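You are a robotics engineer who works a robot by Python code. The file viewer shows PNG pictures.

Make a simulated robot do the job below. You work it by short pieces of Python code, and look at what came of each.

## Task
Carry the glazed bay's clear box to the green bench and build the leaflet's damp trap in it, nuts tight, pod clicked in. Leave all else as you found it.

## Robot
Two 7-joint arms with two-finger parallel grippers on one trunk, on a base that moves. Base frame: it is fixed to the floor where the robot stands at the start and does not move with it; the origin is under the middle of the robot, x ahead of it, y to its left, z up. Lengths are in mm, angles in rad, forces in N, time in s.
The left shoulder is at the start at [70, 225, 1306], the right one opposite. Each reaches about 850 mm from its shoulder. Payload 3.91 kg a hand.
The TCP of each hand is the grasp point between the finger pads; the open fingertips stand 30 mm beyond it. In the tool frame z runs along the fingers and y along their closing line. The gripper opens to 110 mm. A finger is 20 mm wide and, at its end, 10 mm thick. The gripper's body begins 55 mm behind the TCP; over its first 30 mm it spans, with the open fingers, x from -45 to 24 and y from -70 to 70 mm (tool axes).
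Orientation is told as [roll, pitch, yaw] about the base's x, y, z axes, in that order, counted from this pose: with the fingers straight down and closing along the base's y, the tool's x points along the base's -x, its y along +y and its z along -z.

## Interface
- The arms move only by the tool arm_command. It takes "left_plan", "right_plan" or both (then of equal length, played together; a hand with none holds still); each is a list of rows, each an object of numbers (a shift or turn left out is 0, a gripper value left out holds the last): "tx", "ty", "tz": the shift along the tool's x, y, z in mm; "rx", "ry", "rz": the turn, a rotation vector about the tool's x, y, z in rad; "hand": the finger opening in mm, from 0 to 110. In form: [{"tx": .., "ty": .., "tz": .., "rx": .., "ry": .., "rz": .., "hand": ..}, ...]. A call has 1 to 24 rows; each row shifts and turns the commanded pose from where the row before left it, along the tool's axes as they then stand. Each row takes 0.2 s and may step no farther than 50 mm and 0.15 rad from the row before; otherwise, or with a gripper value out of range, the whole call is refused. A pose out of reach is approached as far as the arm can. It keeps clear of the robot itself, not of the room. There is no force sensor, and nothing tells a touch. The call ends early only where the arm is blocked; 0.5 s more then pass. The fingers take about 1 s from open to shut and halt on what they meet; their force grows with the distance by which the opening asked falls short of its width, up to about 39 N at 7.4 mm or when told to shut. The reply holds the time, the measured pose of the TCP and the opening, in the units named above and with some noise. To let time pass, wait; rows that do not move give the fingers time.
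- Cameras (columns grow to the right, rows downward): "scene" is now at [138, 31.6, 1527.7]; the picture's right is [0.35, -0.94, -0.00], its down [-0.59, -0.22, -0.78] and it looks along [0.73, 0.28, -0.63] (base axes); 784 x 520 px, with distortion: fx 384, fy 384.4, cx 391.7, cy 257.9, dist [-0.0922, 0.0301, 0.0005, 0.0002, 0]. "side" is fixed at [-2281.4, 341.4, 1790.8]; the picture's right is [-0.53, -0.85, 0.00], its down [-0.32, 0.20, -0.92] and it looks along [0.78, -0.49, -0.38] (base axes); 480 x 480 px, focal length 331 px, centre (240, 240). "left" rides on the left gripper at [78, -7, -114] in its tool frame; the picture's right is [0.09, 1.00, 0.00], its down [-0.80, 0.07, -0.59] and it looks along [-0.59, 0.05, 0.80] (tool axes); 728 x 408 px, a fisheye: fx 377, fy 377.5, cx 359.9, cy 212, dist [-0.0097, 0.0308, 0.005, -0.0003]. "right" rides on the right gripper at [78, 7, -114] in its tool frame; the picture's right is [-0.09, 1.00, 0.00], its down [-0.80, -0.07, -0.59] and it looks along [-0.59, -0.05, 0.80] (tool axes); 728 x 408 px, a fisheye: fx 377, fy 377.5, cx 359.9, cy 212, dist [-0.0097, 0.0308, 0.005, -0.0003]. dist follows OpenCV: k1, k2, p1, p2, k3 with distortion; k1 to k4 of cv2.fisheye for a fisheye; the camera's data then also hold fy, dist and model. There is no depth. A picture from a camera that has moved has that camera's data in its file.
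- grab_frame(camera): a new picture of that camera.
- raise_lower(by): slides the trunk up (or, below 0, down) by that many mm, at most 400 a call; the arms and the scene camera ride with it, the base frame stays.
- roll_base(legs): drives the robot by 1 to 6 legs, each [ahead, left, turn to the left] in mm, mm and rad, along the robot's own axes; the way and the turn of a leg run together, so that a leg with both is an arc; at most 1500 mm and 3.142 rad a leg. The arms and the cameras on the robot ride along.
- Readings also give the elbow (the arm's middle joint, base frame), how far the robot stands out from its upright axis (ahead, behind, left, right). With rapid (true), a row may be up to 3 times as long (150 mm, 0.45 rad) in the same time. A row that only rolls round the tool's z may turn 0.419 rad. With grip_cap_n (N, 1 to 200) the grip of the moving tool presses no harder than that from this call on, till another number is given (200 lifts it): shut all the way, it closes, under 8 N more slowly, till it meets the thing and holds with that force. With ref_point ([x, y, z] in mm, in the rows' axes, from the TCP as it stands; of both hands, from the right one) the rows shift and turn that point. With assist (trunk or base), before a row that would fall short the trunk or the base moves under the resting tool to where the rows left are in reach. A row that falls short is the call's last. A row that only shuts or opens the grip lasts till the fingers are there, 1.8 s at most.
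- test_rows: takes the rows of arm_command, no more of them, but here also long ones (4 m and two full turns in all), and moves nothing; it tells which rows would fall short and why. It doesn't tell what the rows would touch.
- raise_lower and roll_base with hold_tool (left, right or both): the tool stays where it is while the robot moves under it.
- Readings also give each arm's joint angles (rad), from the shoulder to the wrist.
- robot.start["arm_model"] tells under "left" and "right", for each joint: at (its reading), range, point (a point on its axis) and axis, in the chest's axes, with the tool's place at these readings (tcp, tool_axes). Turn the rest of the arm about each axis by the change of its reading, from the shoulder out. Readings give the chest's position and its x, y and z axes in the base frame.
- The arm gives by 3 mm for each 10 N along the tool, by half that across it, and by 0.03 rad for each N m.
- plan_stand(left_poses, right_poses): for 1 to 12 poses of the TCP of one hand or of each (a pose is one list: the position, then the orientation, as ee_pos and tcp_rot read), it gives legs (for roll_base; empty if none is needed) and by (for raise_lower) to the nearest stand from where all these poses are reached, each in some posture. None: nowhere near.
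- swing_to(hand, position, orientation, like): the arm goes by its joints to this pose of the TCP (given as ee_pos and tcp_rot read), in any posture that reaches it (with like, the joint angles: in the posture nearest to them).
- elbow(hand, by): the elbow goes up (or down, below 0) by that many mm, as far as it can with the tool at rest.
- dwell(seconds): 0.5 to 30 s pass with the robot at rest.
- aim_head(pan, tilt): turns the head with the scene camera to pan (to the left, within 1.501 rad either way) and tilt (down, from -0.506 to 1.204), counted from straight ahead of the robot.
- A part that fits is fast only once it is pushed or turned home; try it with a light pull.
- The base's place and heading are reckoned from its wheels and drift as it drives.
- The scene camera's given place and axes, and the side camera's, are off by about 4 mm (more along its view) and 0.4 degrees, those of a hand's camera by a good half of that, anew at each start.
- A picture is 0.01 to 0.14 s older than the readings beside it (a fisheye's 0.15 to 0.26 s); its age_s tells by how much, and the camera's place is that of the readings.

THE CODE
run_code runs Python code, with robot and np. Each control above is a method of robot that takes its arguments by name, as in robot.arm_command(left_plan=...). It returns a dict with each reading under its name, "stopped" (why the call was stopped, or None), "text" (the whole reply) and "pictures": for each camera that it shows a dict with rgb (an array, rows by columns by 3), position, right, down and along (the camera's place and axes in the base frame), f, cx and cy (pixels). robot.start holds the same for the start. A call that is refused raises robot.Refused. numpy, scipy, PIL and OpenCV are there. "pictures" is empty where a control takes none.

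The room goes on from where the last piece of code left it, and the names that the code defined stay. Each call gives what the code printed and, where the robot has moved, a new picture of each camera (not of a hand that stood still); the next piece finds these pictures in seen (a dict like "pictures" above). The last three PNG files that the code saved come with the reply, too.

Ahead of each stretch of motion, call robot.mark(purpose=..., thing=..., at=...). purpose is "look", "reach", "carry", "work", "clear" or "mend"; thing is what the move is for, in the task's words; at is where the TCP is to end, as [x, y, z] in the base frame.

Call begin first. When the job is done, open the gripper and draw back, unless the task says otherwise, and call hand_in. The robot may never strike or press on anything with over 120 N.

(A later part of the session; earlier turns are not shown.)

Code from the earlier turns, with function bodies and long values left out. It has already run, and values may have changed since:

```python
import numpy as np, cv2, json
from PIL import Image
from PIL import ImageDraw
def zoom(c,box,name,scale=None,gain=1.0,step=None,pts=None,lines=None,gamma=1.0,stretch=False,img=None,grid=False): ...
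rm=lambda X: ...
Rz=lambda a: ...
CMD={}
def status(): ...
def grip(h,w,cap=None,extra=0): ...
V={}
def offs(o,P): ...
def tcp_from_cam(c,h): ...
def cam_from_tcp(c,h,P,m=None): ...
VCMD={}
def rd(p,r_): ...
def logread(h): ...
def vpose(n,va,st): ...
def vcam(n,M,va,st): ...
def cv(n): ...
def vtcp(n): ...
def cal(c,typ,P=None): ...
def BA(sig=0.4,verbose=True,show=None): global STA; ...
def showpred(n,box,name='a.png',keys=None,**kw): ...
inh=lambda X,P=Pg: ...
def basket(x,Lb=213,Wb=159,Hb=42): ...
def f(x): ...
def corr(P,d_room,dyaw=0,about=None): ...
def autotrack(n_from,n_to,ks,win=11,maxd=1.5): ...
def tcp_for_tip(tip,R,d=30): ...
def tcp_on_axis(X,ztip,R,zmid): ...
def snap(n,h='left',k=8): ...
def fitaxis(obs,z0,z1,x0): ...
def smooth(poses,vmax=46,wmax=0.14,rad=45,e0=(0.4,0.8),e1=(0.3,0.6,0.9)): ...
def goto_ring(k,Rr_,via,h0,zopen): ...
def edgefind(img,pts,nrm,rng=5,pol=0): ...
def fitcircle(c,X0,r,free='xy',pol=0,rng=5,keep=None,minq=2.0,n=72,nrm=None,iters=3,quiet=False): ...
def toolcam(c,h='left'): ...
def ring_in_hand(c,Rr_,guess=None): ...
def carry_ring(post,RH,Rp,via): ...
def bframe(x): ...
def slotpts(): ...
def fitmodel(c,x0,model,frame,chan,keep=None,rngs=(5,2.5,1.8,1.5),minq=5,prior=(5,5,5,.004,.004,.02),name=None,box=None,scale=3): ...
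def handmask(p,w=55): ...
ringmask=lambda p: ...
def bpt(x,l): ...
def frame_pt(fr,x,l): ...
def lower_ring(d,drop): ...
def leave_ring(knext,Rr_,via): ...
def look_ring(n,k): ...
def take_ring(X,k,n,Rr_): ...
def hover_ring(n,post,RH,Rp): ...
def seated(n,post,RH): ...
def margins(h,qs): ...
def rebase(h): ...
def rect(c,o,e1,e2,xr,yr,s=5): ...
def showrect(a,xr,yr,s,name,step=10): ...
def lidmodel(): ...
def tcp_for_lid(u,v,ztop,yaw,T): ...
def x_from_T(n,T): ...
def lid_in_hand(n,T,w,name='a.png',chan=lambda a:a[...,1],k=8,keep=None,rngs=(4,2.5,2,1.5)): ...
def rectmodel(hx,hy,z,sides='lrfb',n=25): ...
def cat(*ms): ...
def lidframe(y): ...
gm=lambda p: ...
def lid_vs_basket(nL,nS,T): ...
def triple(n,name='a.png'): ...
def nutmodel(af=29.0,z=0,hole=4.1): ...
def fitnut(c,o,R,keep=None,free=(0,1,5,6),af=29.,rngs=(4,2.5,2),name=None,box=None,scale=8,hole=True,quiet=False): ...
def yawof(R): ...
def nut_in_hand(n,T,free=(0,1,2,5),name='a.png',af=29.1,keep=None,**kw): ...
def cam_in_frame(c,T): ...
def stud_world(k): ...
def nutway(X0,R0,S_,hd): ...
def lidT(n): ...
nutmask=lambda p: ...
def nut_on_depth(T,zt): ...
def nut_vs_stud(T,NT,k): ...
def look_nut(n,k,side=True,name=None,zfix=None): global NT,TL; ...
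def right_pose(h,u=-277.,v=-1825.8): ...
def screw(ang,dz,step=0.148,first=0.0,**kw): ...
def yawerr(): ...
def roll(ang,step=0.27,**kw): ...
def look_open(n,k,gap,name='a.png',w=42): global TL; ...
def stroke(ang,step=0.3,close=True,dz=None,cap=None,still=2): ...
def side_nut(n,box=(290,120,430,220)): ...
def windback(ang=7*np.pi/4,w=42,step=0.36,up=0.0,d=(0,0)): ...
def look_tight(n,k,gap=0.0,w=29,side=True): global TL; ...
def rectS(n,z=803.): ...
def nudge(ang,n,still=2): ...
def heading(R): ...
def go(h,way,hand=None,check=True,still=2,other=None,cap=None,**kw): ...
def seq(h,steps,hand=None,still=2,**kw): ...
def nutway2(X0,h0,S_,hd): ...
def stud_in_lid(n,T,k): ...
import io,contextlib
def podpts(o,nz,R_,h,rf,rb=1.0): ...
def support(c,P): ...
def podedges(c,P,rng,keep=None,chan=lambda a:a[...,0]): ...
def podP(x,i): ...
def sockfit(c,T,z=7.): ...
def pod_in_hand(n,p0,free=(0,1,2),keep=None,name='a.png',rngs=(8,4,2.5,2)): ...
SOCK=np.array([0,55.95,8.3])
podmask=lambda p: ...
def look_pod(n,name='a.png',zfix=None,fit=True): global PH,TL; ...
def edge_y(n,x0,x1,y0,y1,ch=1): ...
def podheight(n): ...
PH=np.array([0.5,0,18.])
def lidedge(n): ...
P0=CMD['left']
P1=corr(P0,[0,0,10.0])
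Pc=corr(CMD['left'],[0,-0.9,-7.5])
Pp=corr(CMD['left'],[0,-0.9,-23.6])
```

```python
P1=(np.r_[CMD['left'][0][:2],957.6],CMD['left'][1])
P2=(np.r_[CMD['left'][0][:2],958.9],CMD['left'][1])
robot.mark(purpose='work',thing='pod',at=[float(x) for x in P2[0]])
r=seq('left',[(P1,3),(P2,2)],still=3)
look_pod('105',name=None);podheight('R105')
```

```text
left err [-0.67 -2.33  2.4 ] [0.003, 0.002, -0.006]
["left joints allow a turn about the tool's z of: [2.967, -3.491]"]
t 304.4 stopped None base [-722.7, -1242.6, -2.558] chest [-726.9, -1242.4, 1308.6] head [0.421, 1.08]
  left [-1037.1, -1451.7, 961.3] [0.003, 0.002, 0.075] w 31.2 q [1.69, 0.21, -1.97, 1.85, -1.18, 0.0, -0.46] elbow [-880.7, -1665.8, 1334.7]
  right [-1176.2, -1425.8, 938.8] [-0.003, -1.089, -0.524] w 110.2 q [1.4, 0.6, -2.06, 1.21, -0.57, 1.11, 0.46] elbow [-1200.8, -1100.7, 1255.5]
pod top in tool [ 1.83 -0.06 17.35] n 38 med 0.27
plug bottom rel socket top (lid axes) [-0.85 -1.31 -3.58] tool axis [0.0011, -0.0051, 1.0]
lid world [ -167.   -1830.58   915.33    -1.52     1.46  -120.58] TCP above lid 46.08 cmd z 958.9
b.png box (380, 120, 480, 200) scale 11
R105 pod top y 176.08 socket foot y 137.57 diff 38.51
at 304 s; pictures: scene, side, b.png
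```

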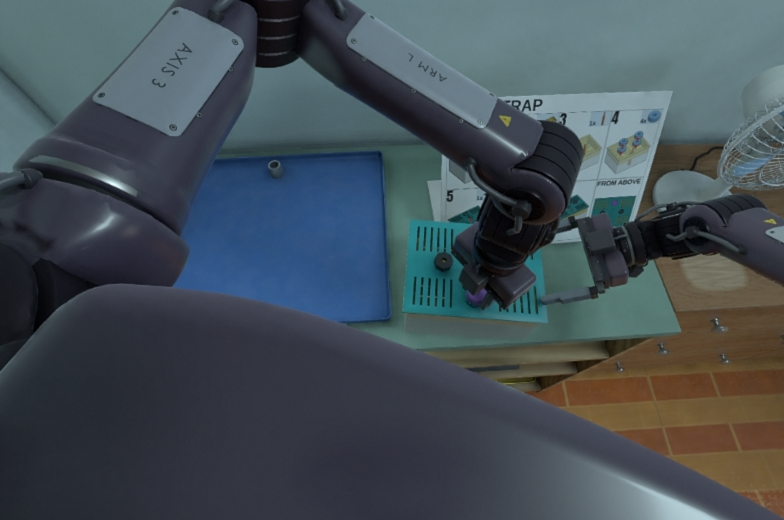

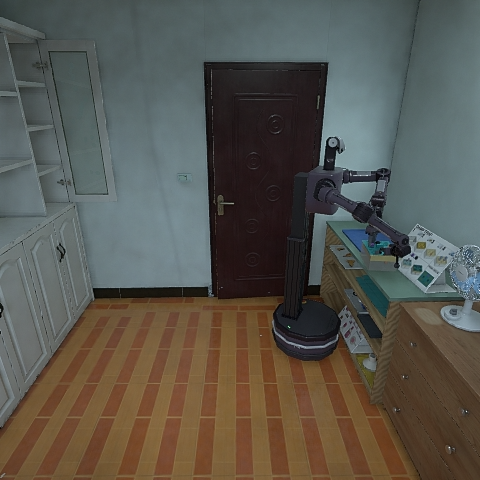

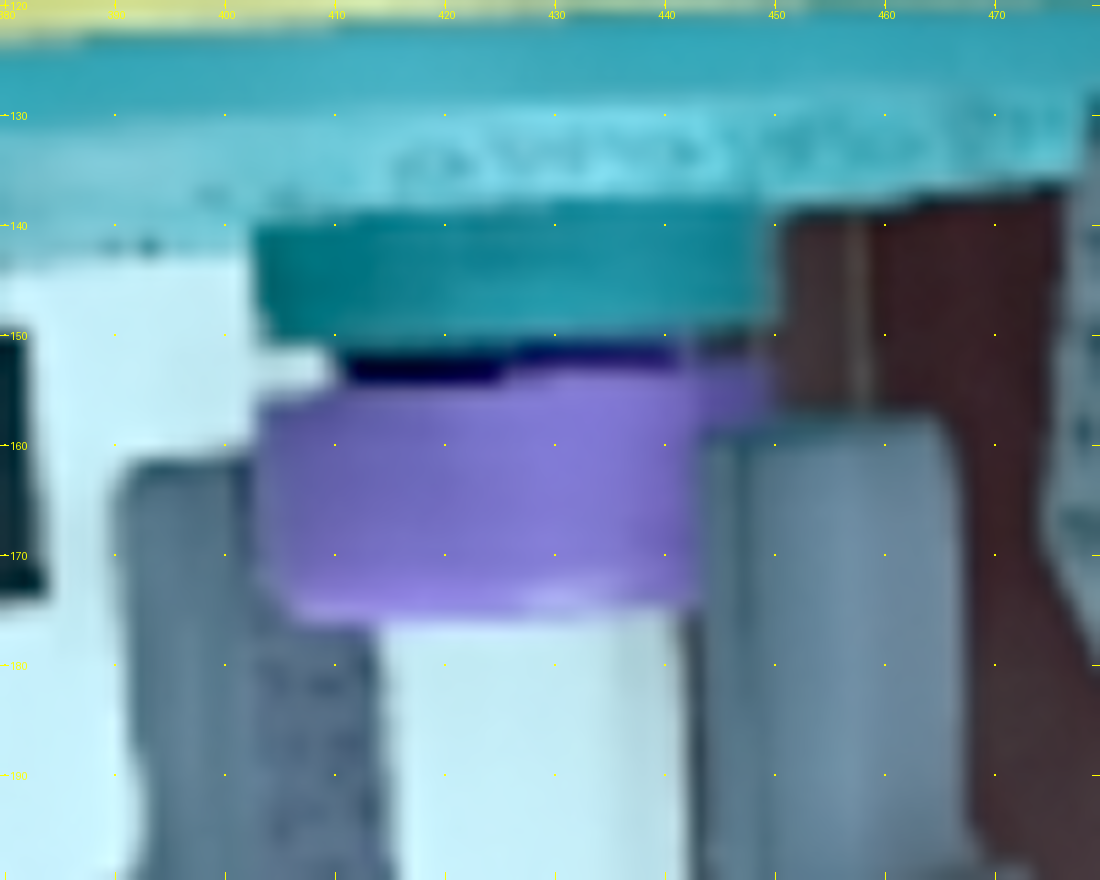

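```python
for i in range(92,106):
    n=str(i)
    c=V['L'+n][0]
    tp_=vtcp('L'+n)
    s=''
    if 'R'+n in V:
        a=edge_y('R'+n,420,434,162,200);b=edge_y('R'+n,420,434,134,143);s=f'podtop {a} foot {b} diff {a-b:.2f}'
    print(n,'cmd',np.round(rm(VCMD['L'+n][0]),1),'tcp',np.round(rm(tp_[0]),1),'camz',round(float(c['position'][2]),2),'camz-cmd',round(float(c['position'][2]-VCMD['L'+n][0][2]),2),s)
import os,glob
print(sorted(glob.glob('*.png')),os.getcwd())
print(list(V.keys()))
```

```text
92 cmd [   27.3 -1817.2   842. ] tcp [   27.9 -1818.6   843.3] camz 956.8 camz-cmd 114.8 
93 cmd [   27.2 -1817.7   843. ] tcp [   27.2 -1820.3   842.9] camz 956.5 camz-cmd 113.5 
94 cmd [ -161.6 -1774.5   967.8] tcp [ -160.  -1776.7   971.4] camz 1085.3 camz-cmd 117.49 podtop 193.07 foot 137.41 diff 55.66
95 cmd [ -161.8 -1773.8   953.4] tcp [ -162.4 -1776.4   956.3] camz 1070.0 camz-cmd 116.59 podtop 173.02 foot 137.49 diff 35.53
96 cmd [ -161.8 -1773.8   944.9] tcp [ -162.  -1774.6   956.5] camz 1070.5 camz-cmd 125.59 podtop 173.35 foot 137.62 diff 35.73
97 cmd [ -161.8 -1773.8   957.2] tcp [ -162.3 -1774.5   957.6] camz 1071.6 camz-cmd 114.39 podtop 177.64 foot 137.55 diff 40.09
98 cmd [ -161.8 -1773.8   957.2] tcp [ -162.5 -1774.6   957.9] camz 1071.8 camz-cmd 114.59 podtop 174.81 foot 137.46 diff 37.35
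99 cmd [ -161.8 -1773.8   969. ] tcp [ -162.  -1775.9   971. ] camz 1084.8 camz-cmd 115.79 podtop 188.11 foot 137.41 diff 50.70
100 cmd [ -161.5 -1773.6   948.9] tcp [ -161.4 -1775.1   959.6] camz 1073.6 camz-cmd 124.69 podtop 173.38 foot 137.73 diff 35.65
101 cmd [ -161.5 -1773.6   959.4] tcp [ -161.5 -1775.1   959.7] camz 1073.6 camz-cmd 114.2 podtop 172.91 foot 137.41 diff 35.50
102 cmd [ -161.5 -1773.6   960.4] tcp [ -161.7 -1774.1   962.6] camz 1076.4 camz-cmd 116.0 podtop 177.15 foot 137.53 diff 39.62
103 cmd [ -161.5 -1773.6   970.4] tcp [ -161.9 -1773.    972.8] camz 1086.5 camz-cmd 116.1 podtop 189.86 foot 137.41 diff 52.45
104 cmd [ -161.5 -1774.5   946.8] tcp [ -161.3 -1776.    959.6] camz 1073.3 camz-cmd 126.5 podtop 173.52 foot 138.14 diff 35.38
105 cmd [ -161.5 -1774.5   958.9] tcp [ -159.8 -1775.3   961.3] camz 1075.2 camz-cmd 116.3 podtop 176.08 foot 137.57 diff 38.51
['a.png', 'b.png', 'c.png'] /workdir/runs/start0
['S7', 'L7', 'R7', 'S10', 'L9', 'S9', 'R9', 'R13', 'S13', 'L14', 'S14', 'L15', 'R18', 'S18', 'L18', 'L22', 'S22', 'R22', 'L23', 'L24', 'L26', 'R26', 'S26', 'L28', 'L30', 'L31', 'L32', 'L33', 'L34', 'L35', 'L36', 'L37', 'L38', 'L39', 'L40', 'L41', 'L42', 'L43', 'L44', 'R44', 'S44', 'L45', 'L46', 'L47', 'L48', 'R48', 'S48', 'L49', 'R49', 'S49', 'L50', 'R50', 'L51', 'L52', 'L53', 'L54', 'L55', 'R55', 'S55', 'L56', 'R56', 'L57', 'R57', 'L58', 'R58', 'R59', 'S59', 'L59', 'R60', 'L60', 'L61', 'R61', 'L62', 'R62', 'L63', 'R63', 'L64', 'R64', 'L65', 'L66', 'R66', 'L67', 'R67', 'L68', 'R68', 'L69', 'R69', 'L70', 'R70', 'L71', 'R71', 'L72', 'R72', 'S72', 'L73', 'R73', 'L74', 'R74', 'L75', 'R75', 'L76', 'L77', 'L78', 'S78', 'L79', 'L80', 'L81', 'L82', 'L83', 'L84', 'L85', 'L86', 'L87', 'L88', 'L89', 'L90', 'L91', 'L92', 'L93', 'S93', 'L94', 'R94', 'L95',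 'R95', 'L96', 'R96', 'L97', 'R97', 'R98', 'L98', 'L99', 'R99', 'L100', 'R100', 'L101', 'R101', 'L102', 'R102', 'L103', 'R103', 'L104', 'R104', 'L105', 'R105']
at 304 s; pictures: none, as the robot has not moved
```

```python
for n in ['S10','R9','R13','R18','R22','R26','R44','S44']:
    print(n,V[n][0]['rgb'].shape)
ims=[V[n][0]['rgb'] for n in ['R9','R13','R18','R22']]
m=np.vstack([np.hstack(ims[:2]),np.hstack(ims[2:])]).astype(np.uint8)
Image.fromarray(m).save('a.png')
Image.fromarray(V['S10'][0]['rgb'].astype(np.uint8)).resize((1568,1040),Image.LANCZOS).save('c.png')
```

```text
S10 (520, 784, 3)
R9 (408, 728, 3)
R13 (408, 728, 3)
R18 (408, 728, 3)
R22 (408, 728, 3)
R26 (408, 728, 3)
R44 (408, 728, 3)
S44 (520, 784, 3)
at 304 s; pictures: a.png, c.png
```

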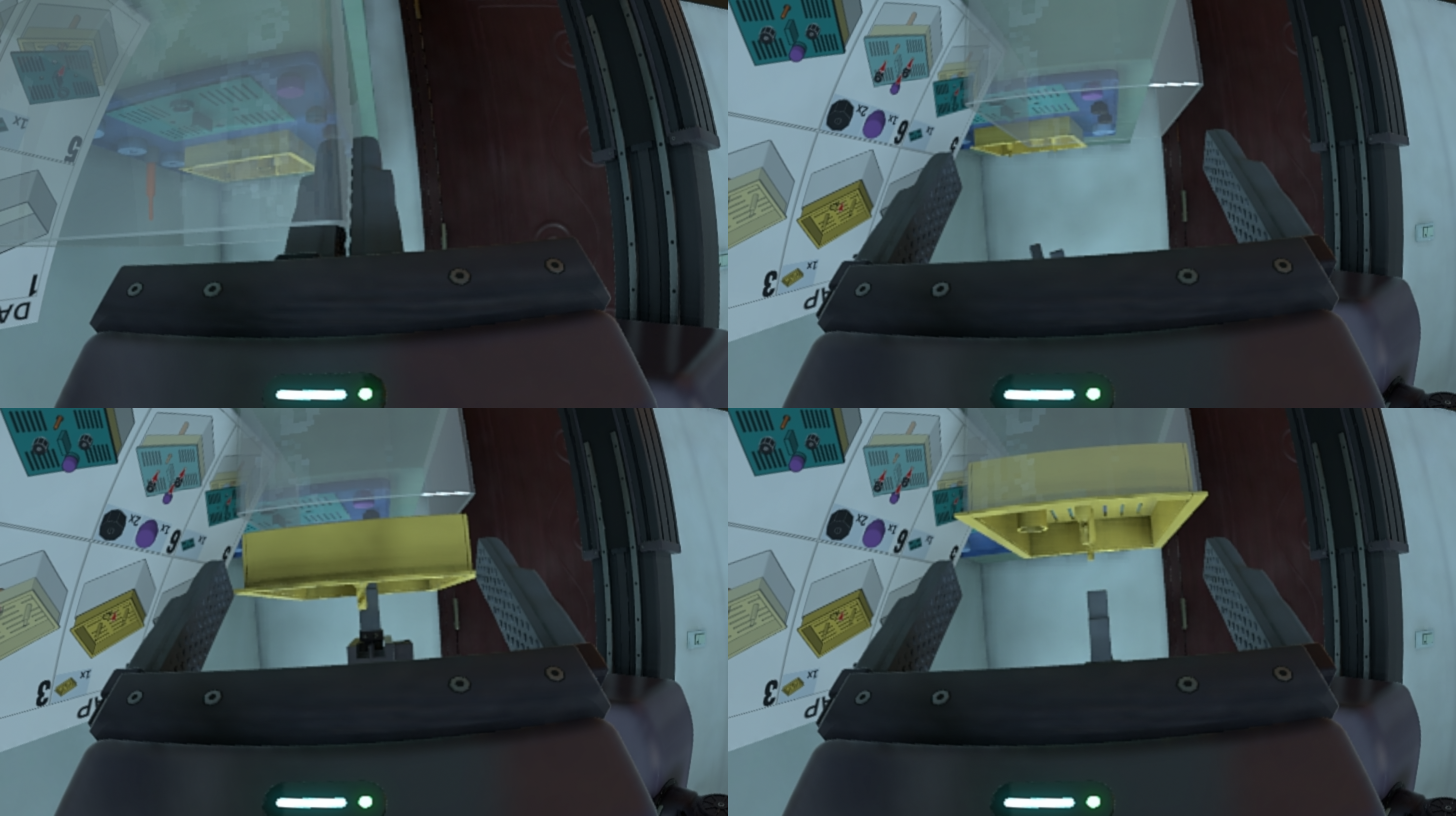

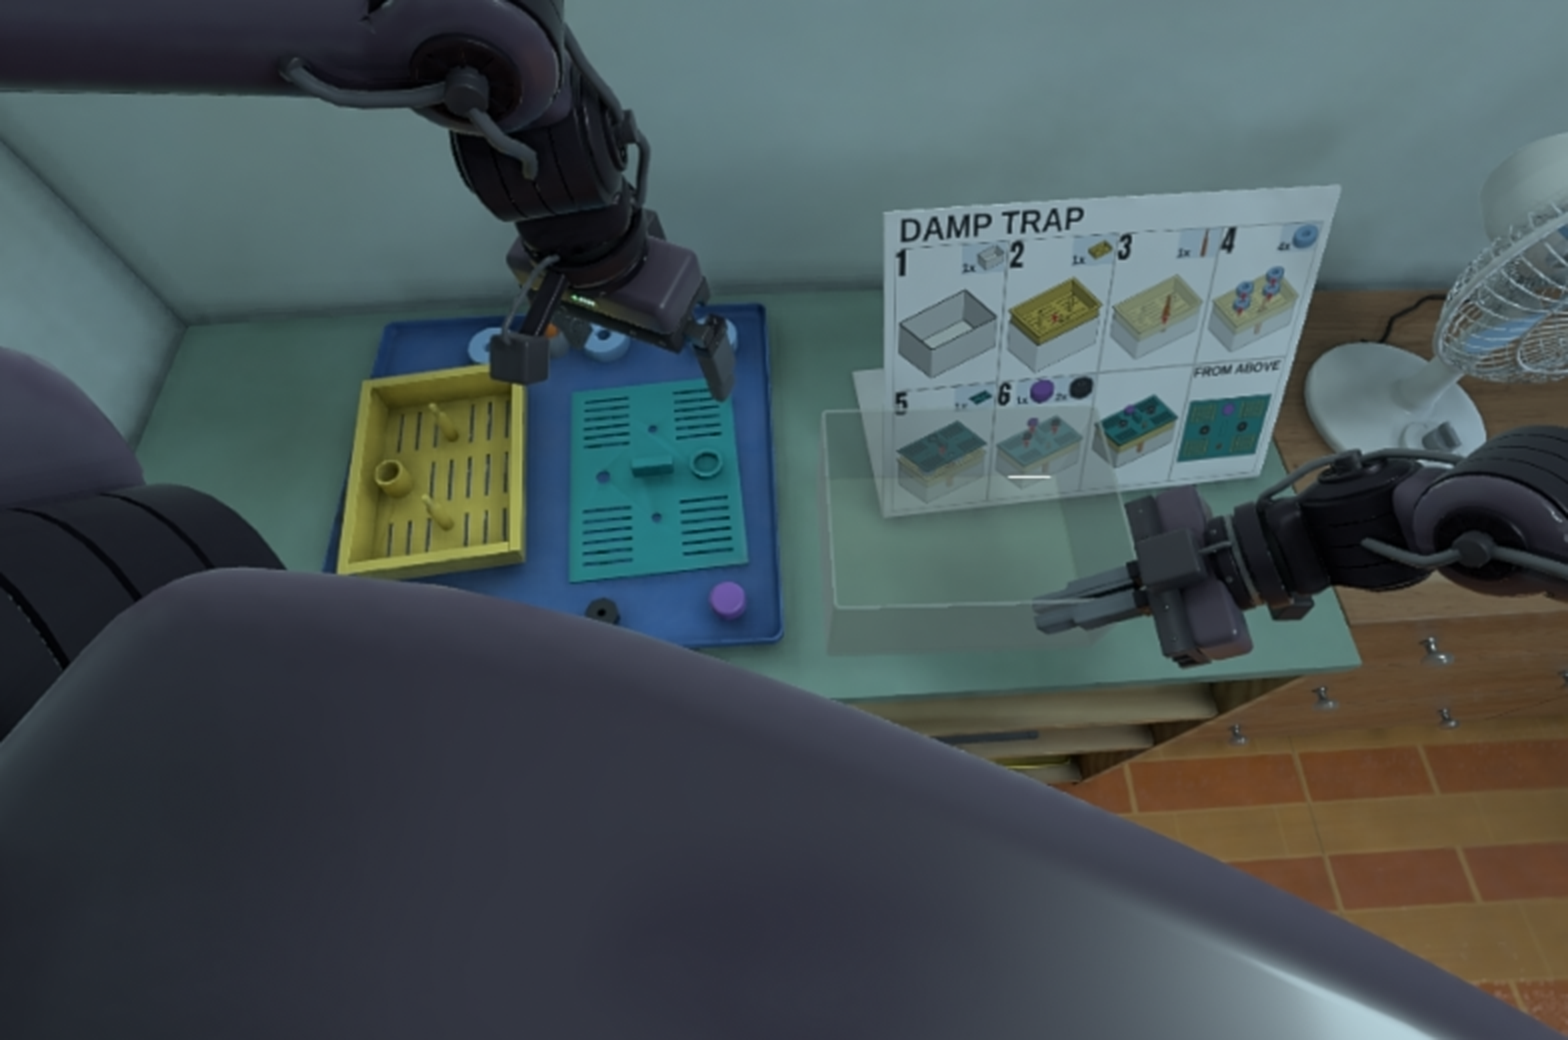

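```python
def gimg(n): 
    a=V[n][0]['rgb'].astype(np.float32).mean(2); return a
def shift(n0,n1,box):
    x0,y0,x1,y1=box
    a=gimg(n0)[y0:y1,x0:x1];b=gimg(n1)[y0:y1,x0:x1]
    W=np.eye(2,3,dtype=np.float32)
    try:
        cc,W=cv2.findTransformECC(a,b,W,cv2.MOTION_TRANSLATION,(3,200,1e-7),None,3)
    except Exception as e: return None
    return np.round([W[0,2],W[1,2],cc],3)
Image.fromarray(V['R105'][0]['rgb'].astype(np.uint8)).resize((1456,816),Image.LANCZOS).save('a.png')
zoom(V['R103'][0],(380,120,480,210),'b.png',stretch=True,grid=True,gamma=0.7,scale=11)
```

```text
b.png box (380, 120, 480, 210) scale 11
at 304 s; pictures: a.png, b.png
```

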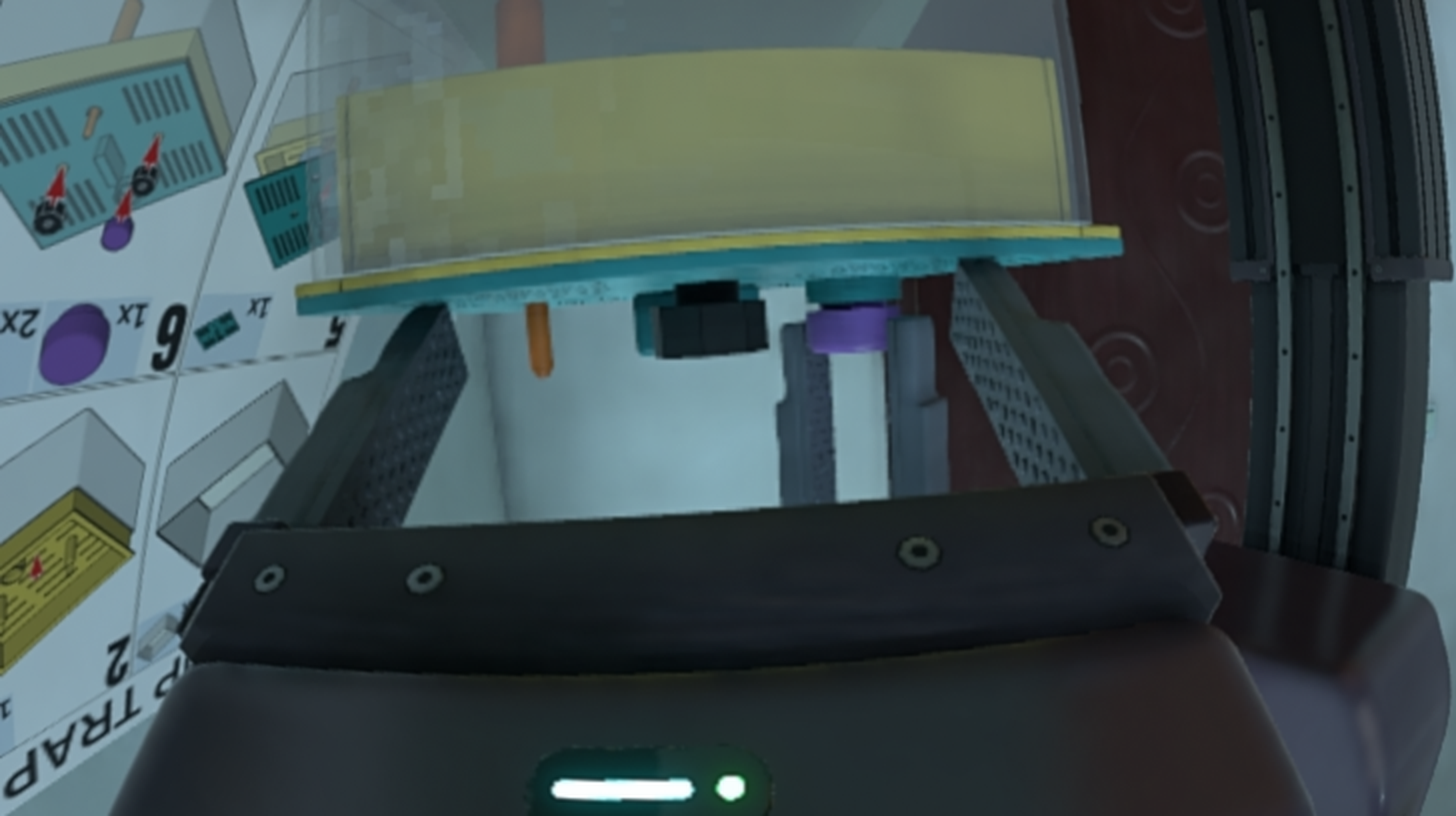

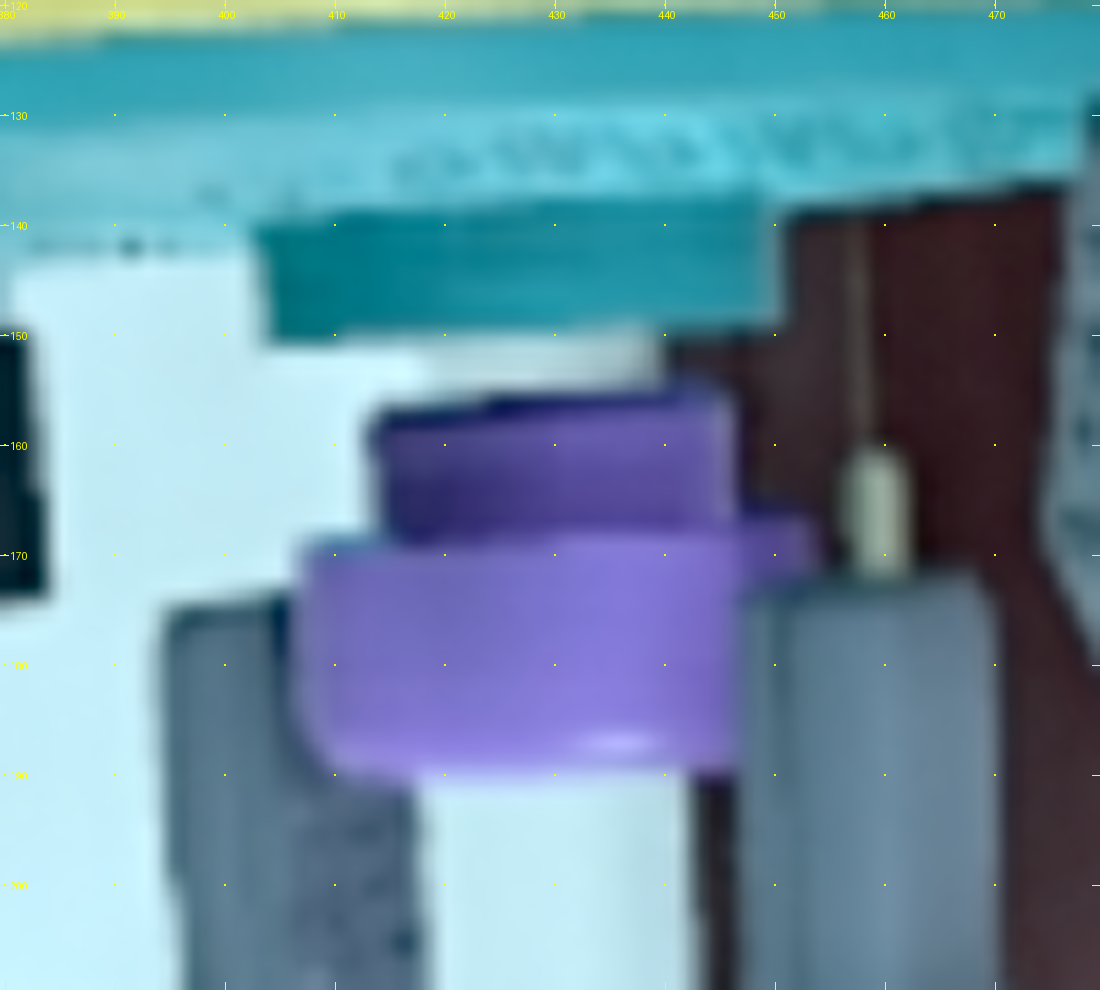

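```python
tiles=[]
for n in ['R94','R95','R96','R97','R98','R99','R100','R101','R102','R103','R104','R105']:
    a=V[n][0]['rgb'][128:200,385:475].astype(np.float32)
    a=255*np.clip(a/190,0,1)**0.7
    a=cv2.resize(a,None,fx=4,fy=4,interpolation=cv2.INTER_CUBIC)
    im=Image.fromarray(np.clip(a,0,255).astype(np.uint8));ImageDraw.Draw(im).text((3,3),n,fill=(255,0,0));tiles.append(np.array(im))
m=np.vstack([np.hstack(tiles[i:i+4]) for i in (0,4,8)]);Image.fromarray(m).save('a.png')
for n in ['R94','R95','R96','R97','R98','R99','R100','R101','R102','R103','R104','R105']:
    print(n,'leaflet',shift('R103',n,(5,10,130,190)),'column',shift('R103',n,(605,20,720,200)),'lidend',shift('R103',n,(505,20,570,135)),'nut',shift('R103',n,(310,125,392,190)))
```

```text
R94 leaflet [-0.12 -0.02  1.  ] column [-0.03 -0.09  1.  ] lidend [-0.21 -0.02  0.99] nut [-0.96  0.04  0.99]
R95 leaflet [-0.48  0.16  0.98] column [0.03 0.07 1.  ] lidend [-1.31 -0.01  0.99] nut [-1.77  0.11  0.99]
R96 leaflet [-1.41  0.15  0.98] column [0.14 0.39 0.99] lidend [-1.26 -0.16  0.99] nut [-2.21  0.14  0.99]
R97 leaflet [-0.11  0.04  1.  ] column [-0.01  0.11  1.  ] lidend [-0.2  -0.08  1.  ] nut [-0.8   0.1   0.99]
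R98 leaflet [-0.04  0.06  1.  ] column [-0.04 -0.01  1.  ] lidend [-0.29 -0.03  0.99] nut [-1.37  0.08  0.96]
R99 leaflet [-0.04  0.02  1.  ] column [-0.05 -0.03  1.  ] lidend [-0.23 -0.    0.99] nut [-0.68  0.09  1.  ]
R100 leaflet [-1.49  0.22  0.99] column [0.18 0.51 0.99] lidend [-0.75 -0.16  1.  ] nut [-1.56  0.28  0.99]
R101 leaflet [ 0.29 -0.14  0.99] column [-0.08 -0.19  1.  ] lidend [ 0.5  -0.14  1.  ] nut [ 0.19 -0.2   0.99]
R102 leaflet [-0.38 -0.03  0.99] column [-0.12 -0.15  1.  ] lidend [-0.24 -0.12  0.99] nut [-0.37 -0.09  0.99]
R103 leaflet [0. 0. 1.] column [-0. -0.  1.] lidend [-0. -0.  1.] nut [-0. -0.  1.]
R104 leaflet [-2.77  0.32  0.99] column [0.19 0.71 0.99] lidend [-1.39 -0.26  0.99] nut [-2.39  0.29  0.98]
R105 leaflet [ 0.23 -0.02  0.99] column [0.   0.14 1.  ] lidend [-0.28 -0.1   0.99] nut [-0.55  0.02  1.  ]
at 304 s; pictures: a.png
```

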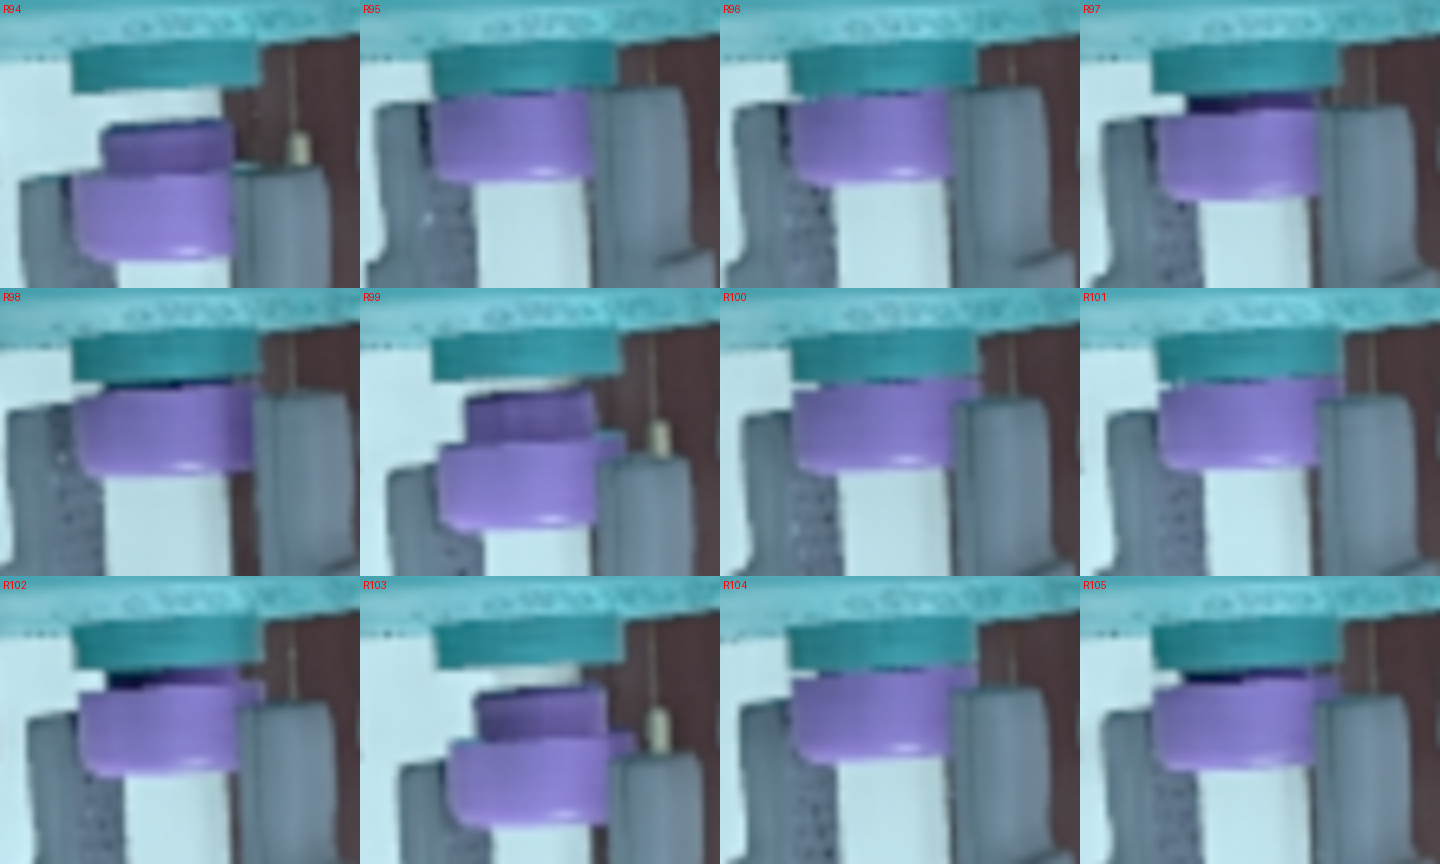

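```python
def pod_d(n):
    with contextlib.redirect_stdout(io.StringIO()):
        P_=pod_in_hand('L'+n,PH if int(n)>=99 else PH+np.array([0,0,-3.5]),keep=lambda p:np.abs(p[:,0]-357)<34,name=None,rngs=(6,4,2.5,2))
        T=lid_in_hand('L'+n,lidT('L'+n),33,chan=lambda a:a[...,1]-a[...,0],k=0,keep=podmask,rngs=(7,4,2.5),name=None)
        TL=lid_in_hand('L'+n,T,33,chan=lambda a:a[...,1],k=0,keep=podmask,rngs=(2.5,2,1.5),name=None)
    Rr=TL[1]@Rz(np.pi).T;d=Rr.T@(P_+[0,0,24]-TL[0])-SOCK
    tcp=Rr.T@(-TL[0])-SOCK
    return np.round(P_,2),np.round(d,2),np.round(tcp,2)
def edge_x(n,x0,x1,y0,y1):
    g=V[n][0]['rgb'].astype(float).mean(2);pr=g[y0:y1,x0:x1].mean(0);dg=np.abs(np.diff(pr));i=dg.argmax();s_=slice(max(i-2,0),i+3);return round(float(x0+.5+(np.arange(len(dg))[s_]*dg[s_]).sum()/dg[s_].sum()),2)
for i in range(94,106):
    n=str(i)
    try: o=pod_d(n)
    except Exception as e: o=str(e)
    top=edge_y('R'+n,420,434,162,200)
    print(n,o,'sock left',edge_x('R'+n,396,409,142,149),'top L/R',edge_y('R'+n,416,422,int(top)-5,int(top)+6),edge_y('R'+n,430,437,int(top)-5,int(top)+6))
tiles=[]
for n in ['L95','L96','L97','L98','L100','L101','L102','L104','L105']:
    a=V[n][0]['rgb'][95:215,298:418].astype(np.float32)
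    a=255*np.clip(a/190,0,1)**0.7
    a=cv2.resize(a,None,fx=3.5,fy=3.5,interpolation=cv2.INTER_CUBIC)
    im=Image.fromarray(np.clip(a,0,255).astype(np.uint8));ImageDraw.Draw(im).text((3,3),n,fill=(255,0,0));tiles.append(np.array(im))
m=np.vstack([np.hstack(tiles[i:i+3]) for i in (0,3,6)]);Image.fromarray(m).save('a.png')
zoom(V['L55'][0],(0,0,728,408),'c.png',scale=2,gamma=0.8)
```

```text
94 (array([ 0.62, -0.16, 14.41]), array([-0.06, -1.38,  7.18]), array([ 0.39, -0.99, 45.6 ])) sock left 402.24 top L/R 192.78 192.84
95 (array([ 0.96, -0.03, 13.69]), array([-0.65, -0.84, -5.76]), array([-0.02, -0.23, 31.94])) sock left 401.91 top L/R 172.92 173.08
96 (array([ 0.99, -0.03, 13.65]), array([-0.69, -0.86, -5.71]), array([ 0.01, -0.16, 31.94])) sock left 401.47 top L/R 173.05 173.07
97 (array([ 0.93, -0.02, 13.76]), array([-0.76, -0.31, -2.89]), array([ 0.04,  0.17, 34.87])) sock left 402.31 top L/R 177.62 177.5
98 (array([ 0.76, -0.16, 16.01]), array([-0.76, -0.36, -5.08]), array([-0.21,  0.1 , 34.93])) sock left 402.34 top L/R 174.66 174.69
99 (array([ 1.05, -0.2 , 18.72]), array([-0.65, -0.65,  3.35]), array([ 0.01, -0.  , 46.08])) sock left 402.32 top L/R 187.86 187.83
100 (array([ 1.7 , -0.06, 17.53]), array([-0.68, -0.7 , -5.83]), array([ 0.65,  0.42, 35.7 ])) sock left 402.09 top L/R 173.05 173.03
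101 (array([ 1.69, -0.07, 17.57]), array([-0.65, -0.74, -5.83]), array([ 0.66,  0.31, 35.74])) sock left 403.23 top L/R 172.73 173.11
102 (array([ 1.61, -0.01, 17.76]), array([-0.39, -0.36, -3.07]), array([ 0.84,  0.49, 38.7 ])) sock left 402.64 top L/R 177.09 176.83
103 (array([ 1.4 , -0.17, 18.21]), array([-0.6 ,  0.63,  5.42]), array([ 0.37,  1.53, 47.63])) sock left 402.98 top L/R 189.39 190.01
104 (array([ 1.62, -0.07, 17.68]), array([-0.59, -0.68, -5.94]), array([ 0.62,  0.24, 35.74])) sock left 401.15 top L/R 173.58 173.07
105 (array([ 1.83, -0.06, 17.35]), array([-0.85, -1.31, -3.58]), array([ 0.52, -0.25, 37.78])) sock left 402.41 top L/R 176.0 175.94
c.png box (0, 0, 728, 408) scale 2
at 304 s; pictures: a.png, c.png
```

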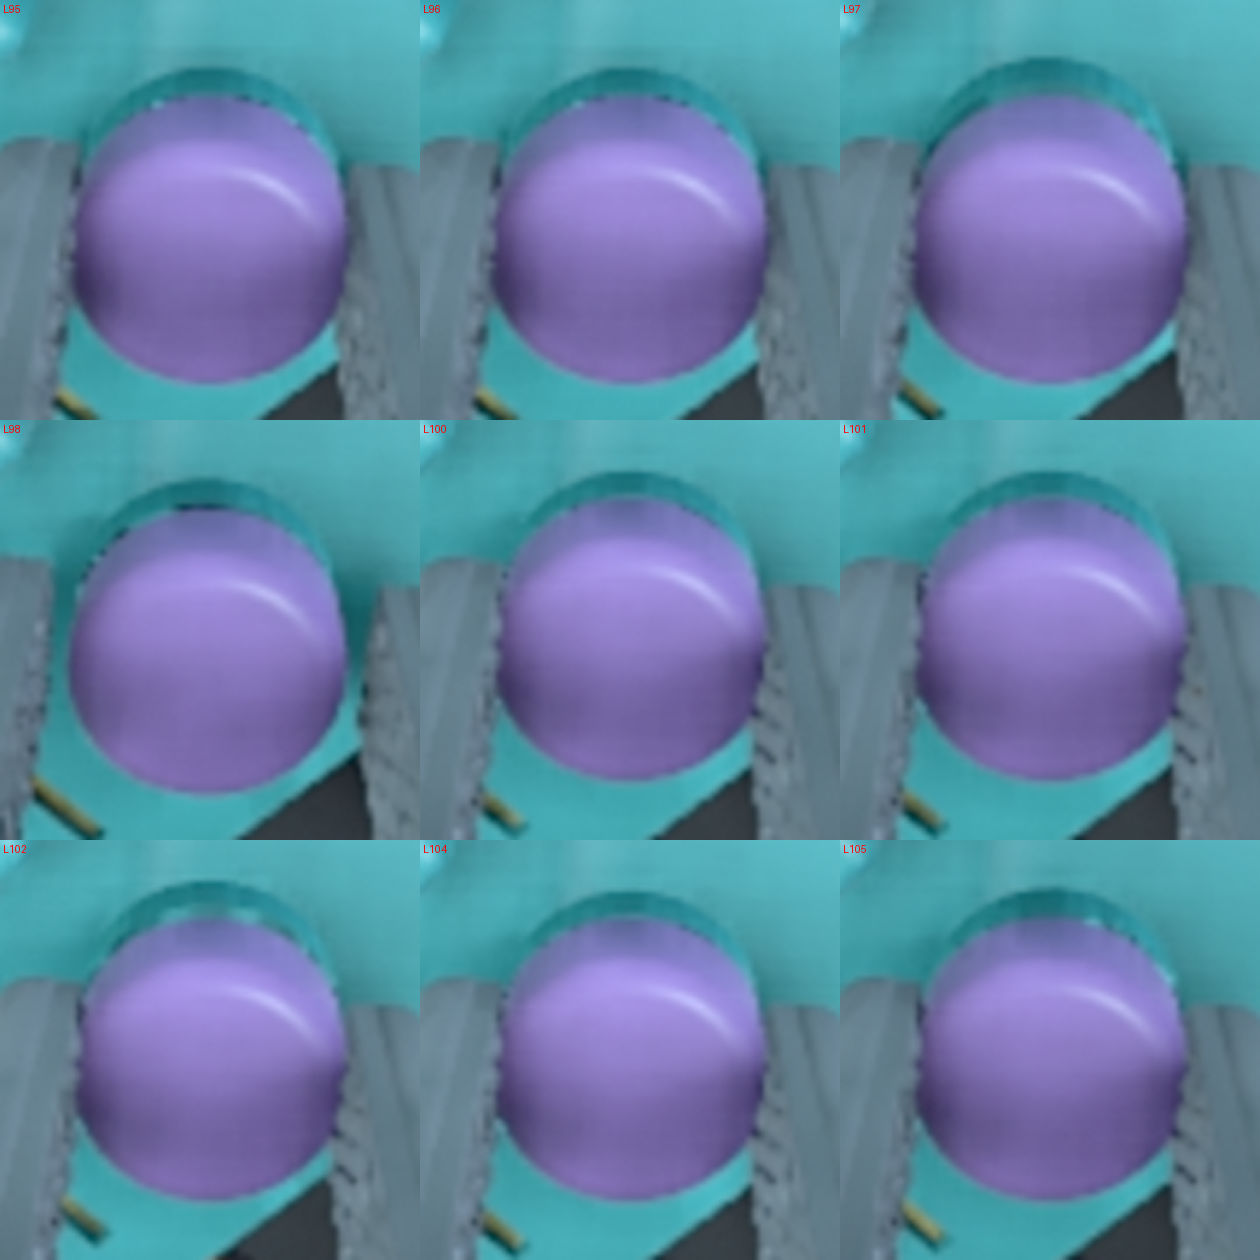

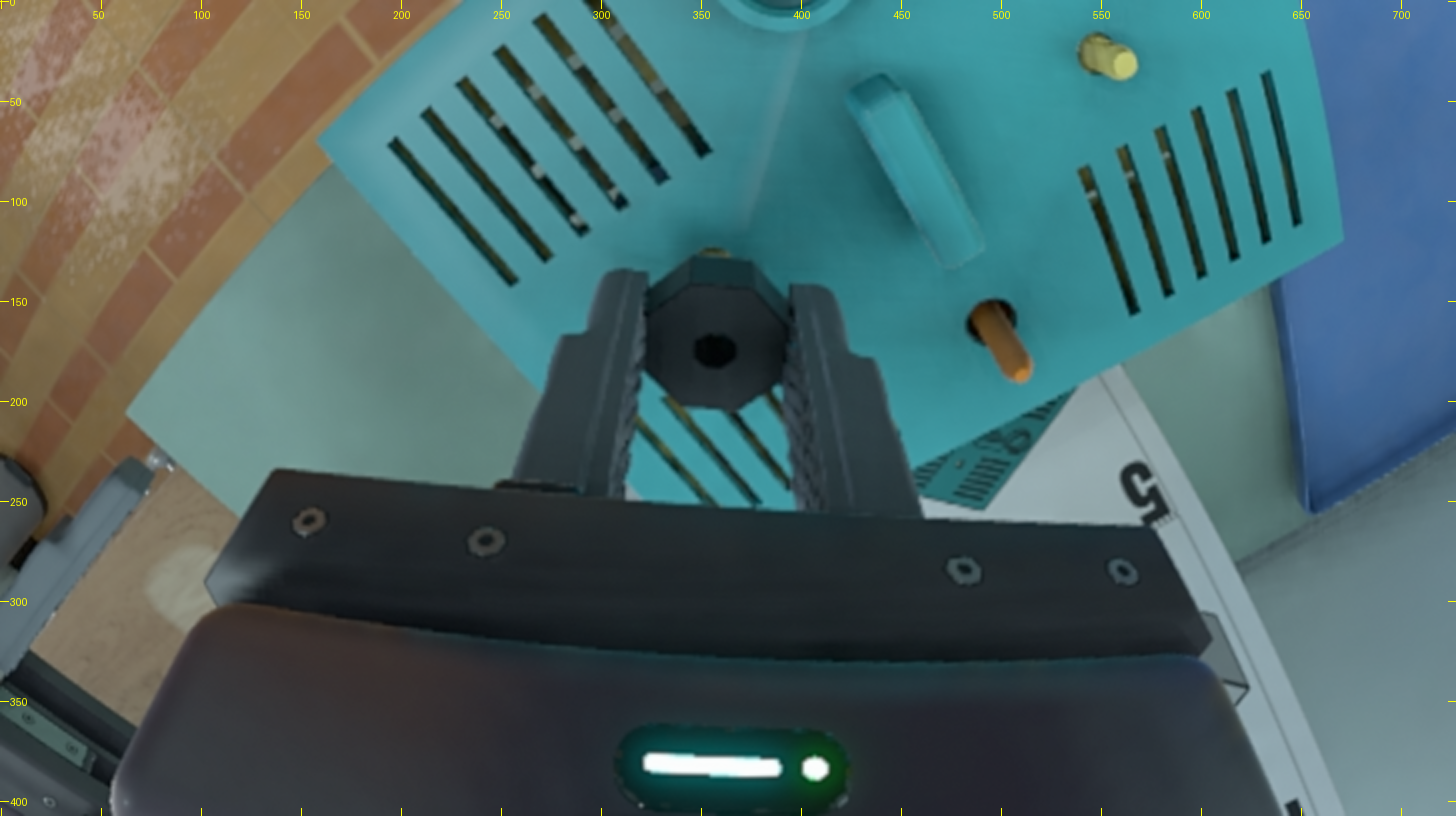

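```python
Pb=corr(CMD['left'],[0,0.5,0])
Z=lambda z:(np.r_[Pb[0][:2],z],Pb[1])
robot.mark(purpose='mend',thing='pod',at=[float(x) for x in Z(971.)[0]])
r=seq('left',[(Z(971.),3)],still=1)
robot.mark(purpose='work',thing='pod',at=[float(x) for x in Z(957.)[0]])
r=seq('left',[(Z(962.),3),(Z(948.5),4),(Z(948.5),2),(Z(954.3),3)],still=3)
look_pod('106',name=None);podheight('R106')
```

```text
left err [-0.92 -2.77  0.9 ] [0.003, 0.003, -0.006]
["left joints allow a turn about the tool's z of: [2.967, -3.491]"]
t 305.3 stopped None base [-722.6, -1242.6, -2.558] chest [-726.7, -1242.4, 1308.5] head [0.421, 1.08]
  left [-1037.1, -1451.7, 971.9] [0.003, 0.003, 0.075] w 31.2 q [1.7, 0.22, -1.95, 1.86, -1.2, 0.02, -0.45] elbow [-876.6, -1667.7, 1341.1]
  right [-1176.2, -1425.9, 938.7] [-0.004, -1.089, -0.522] w 110.2 q [1.4, 0.6, -2.06, 1.21, -0.57, 1.11, 0.46] elbow [-1202.5, -1097.6, 1258.3]
left err [-0.72 -1.47  5.2 ] [0.001, 0.003, -0.006]
["left joints allow a turn about the tool's z of: [2.967, -3.491]"]
t 308.5 stopped None base [-722.7, -1242.6, -2.558] chest [-725.2, -1241.3, 1312.0] head [0.421, 1.08]
  left [-1036.9, -1450.4, 959.5] [0.001, 0.003, 0.075] w 31.1 q [1.68, 0.2, -1.98, 1.84, -1.17, 0.0, -0.46] elbow [-881.0, -1662.7, 1337.8]
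  right [-1176.1, -1425.8, 938.7] [-0.004, -1.086, -0.523] w 110.2 q [1.4, 0.6, -2.06, 1.2, -0.57, 1.11, 0.45] elbow [-1197.8, -1101.0, 1254.8]
pod top in tool [ 1.56 -0.05 17.78] n 38 med 0.24
plug bottom rel socket top (lid axes) [-0.57 -0.66 -6.02] tool axis [0.0022, -0.0029, 1.0]
lid world [ -168.81 -1831.5    915.56    -1.98    -0.47  -121.36] TCP above lid 44.07 cmd z 954.3
b.png box (380, 120, 480, 200) scale 11
R106 pod top y 173.03 socket foot y 137.64 diff 35.39
at 309 s; pictures: scene, side, b.png
```

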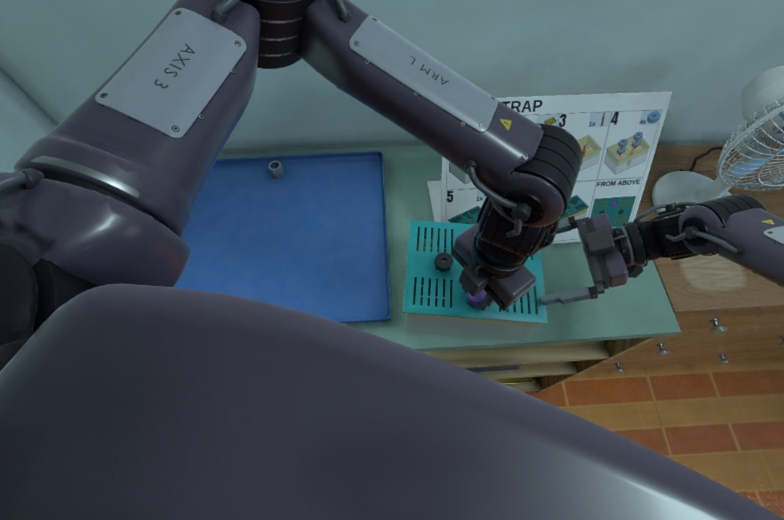

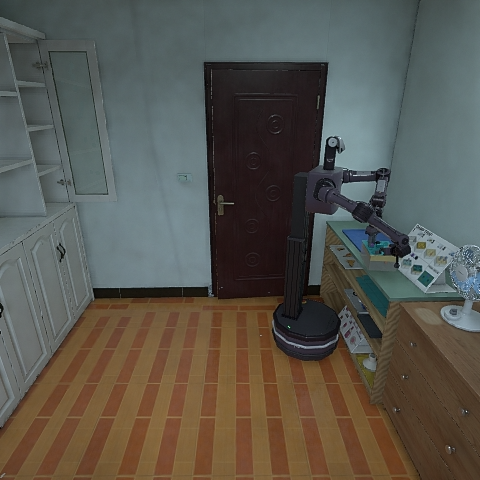

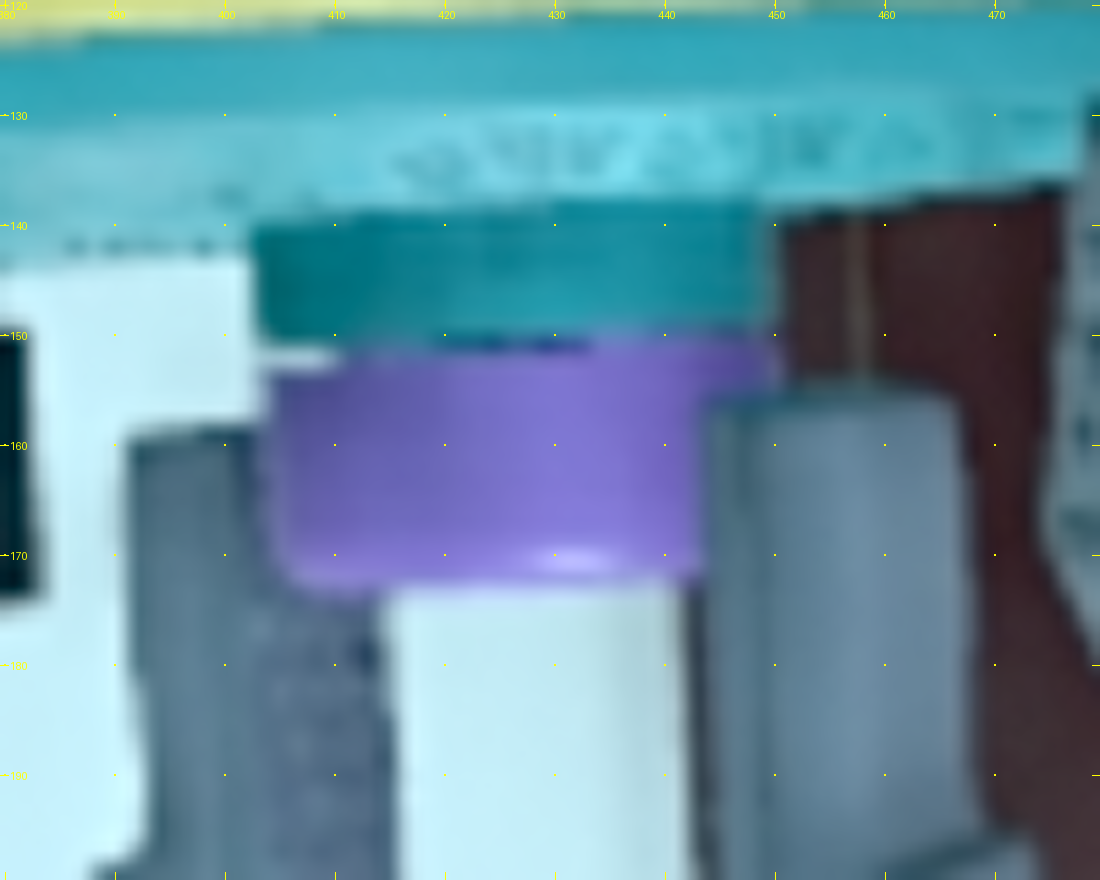

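```python
robot.mark(purpose='clear',thing='pod',at=[float(x) for x in CMD['left'][0]])
r=grip('left',43,extra=2)
snap('L107',k=6);cr=snap('R107','right',k=10);zoom(cr,(380,120,480,200),'b.png',stretch=True,grid=True,gamma=0.7,scale=11)
podheight('R107');print(pod_d('107'));status()
```

```text
left width 43.1 stopped None [-1035.8, -1449.3, 955.8] [0.001, 0.003, 0.075]
b.png box (380, 120, 480, 200) scale 11
R107 pod top y 172.99 socket foot y 137.53 diff 35.46
(array([ 1.52, -0.42, 14.57]), array([-0.35, -0.29, -6.78]), array([ 0.51,  0.86, 31.8 ]))
t 309.7 stopped None base [-722.7, -1242.6, -2.558] chest [-727.1, -1242.0, 1310.9] head [0.421, 1.08]
  left [-1035.8, -1449.3, 955.8] [0.001, 0.003, 0.075] w 43.1 q [1.68, 0.2, -1.99, 1.84, -1.16, -0.0, -0.46] elbow [-881.2, -1663.5, 1336.2]
  right [-1176.5, -1425.8, 938.7] [-0.003, -1.09, -0.523] w 110.2 q [1.4, 0.6, -2.06, 1.21, -0.57, 1.11, 0.45] elbow [-1197.2, -1100.8, 1256.3]
at 310 s; pictures: scene, left, side, b.png
```

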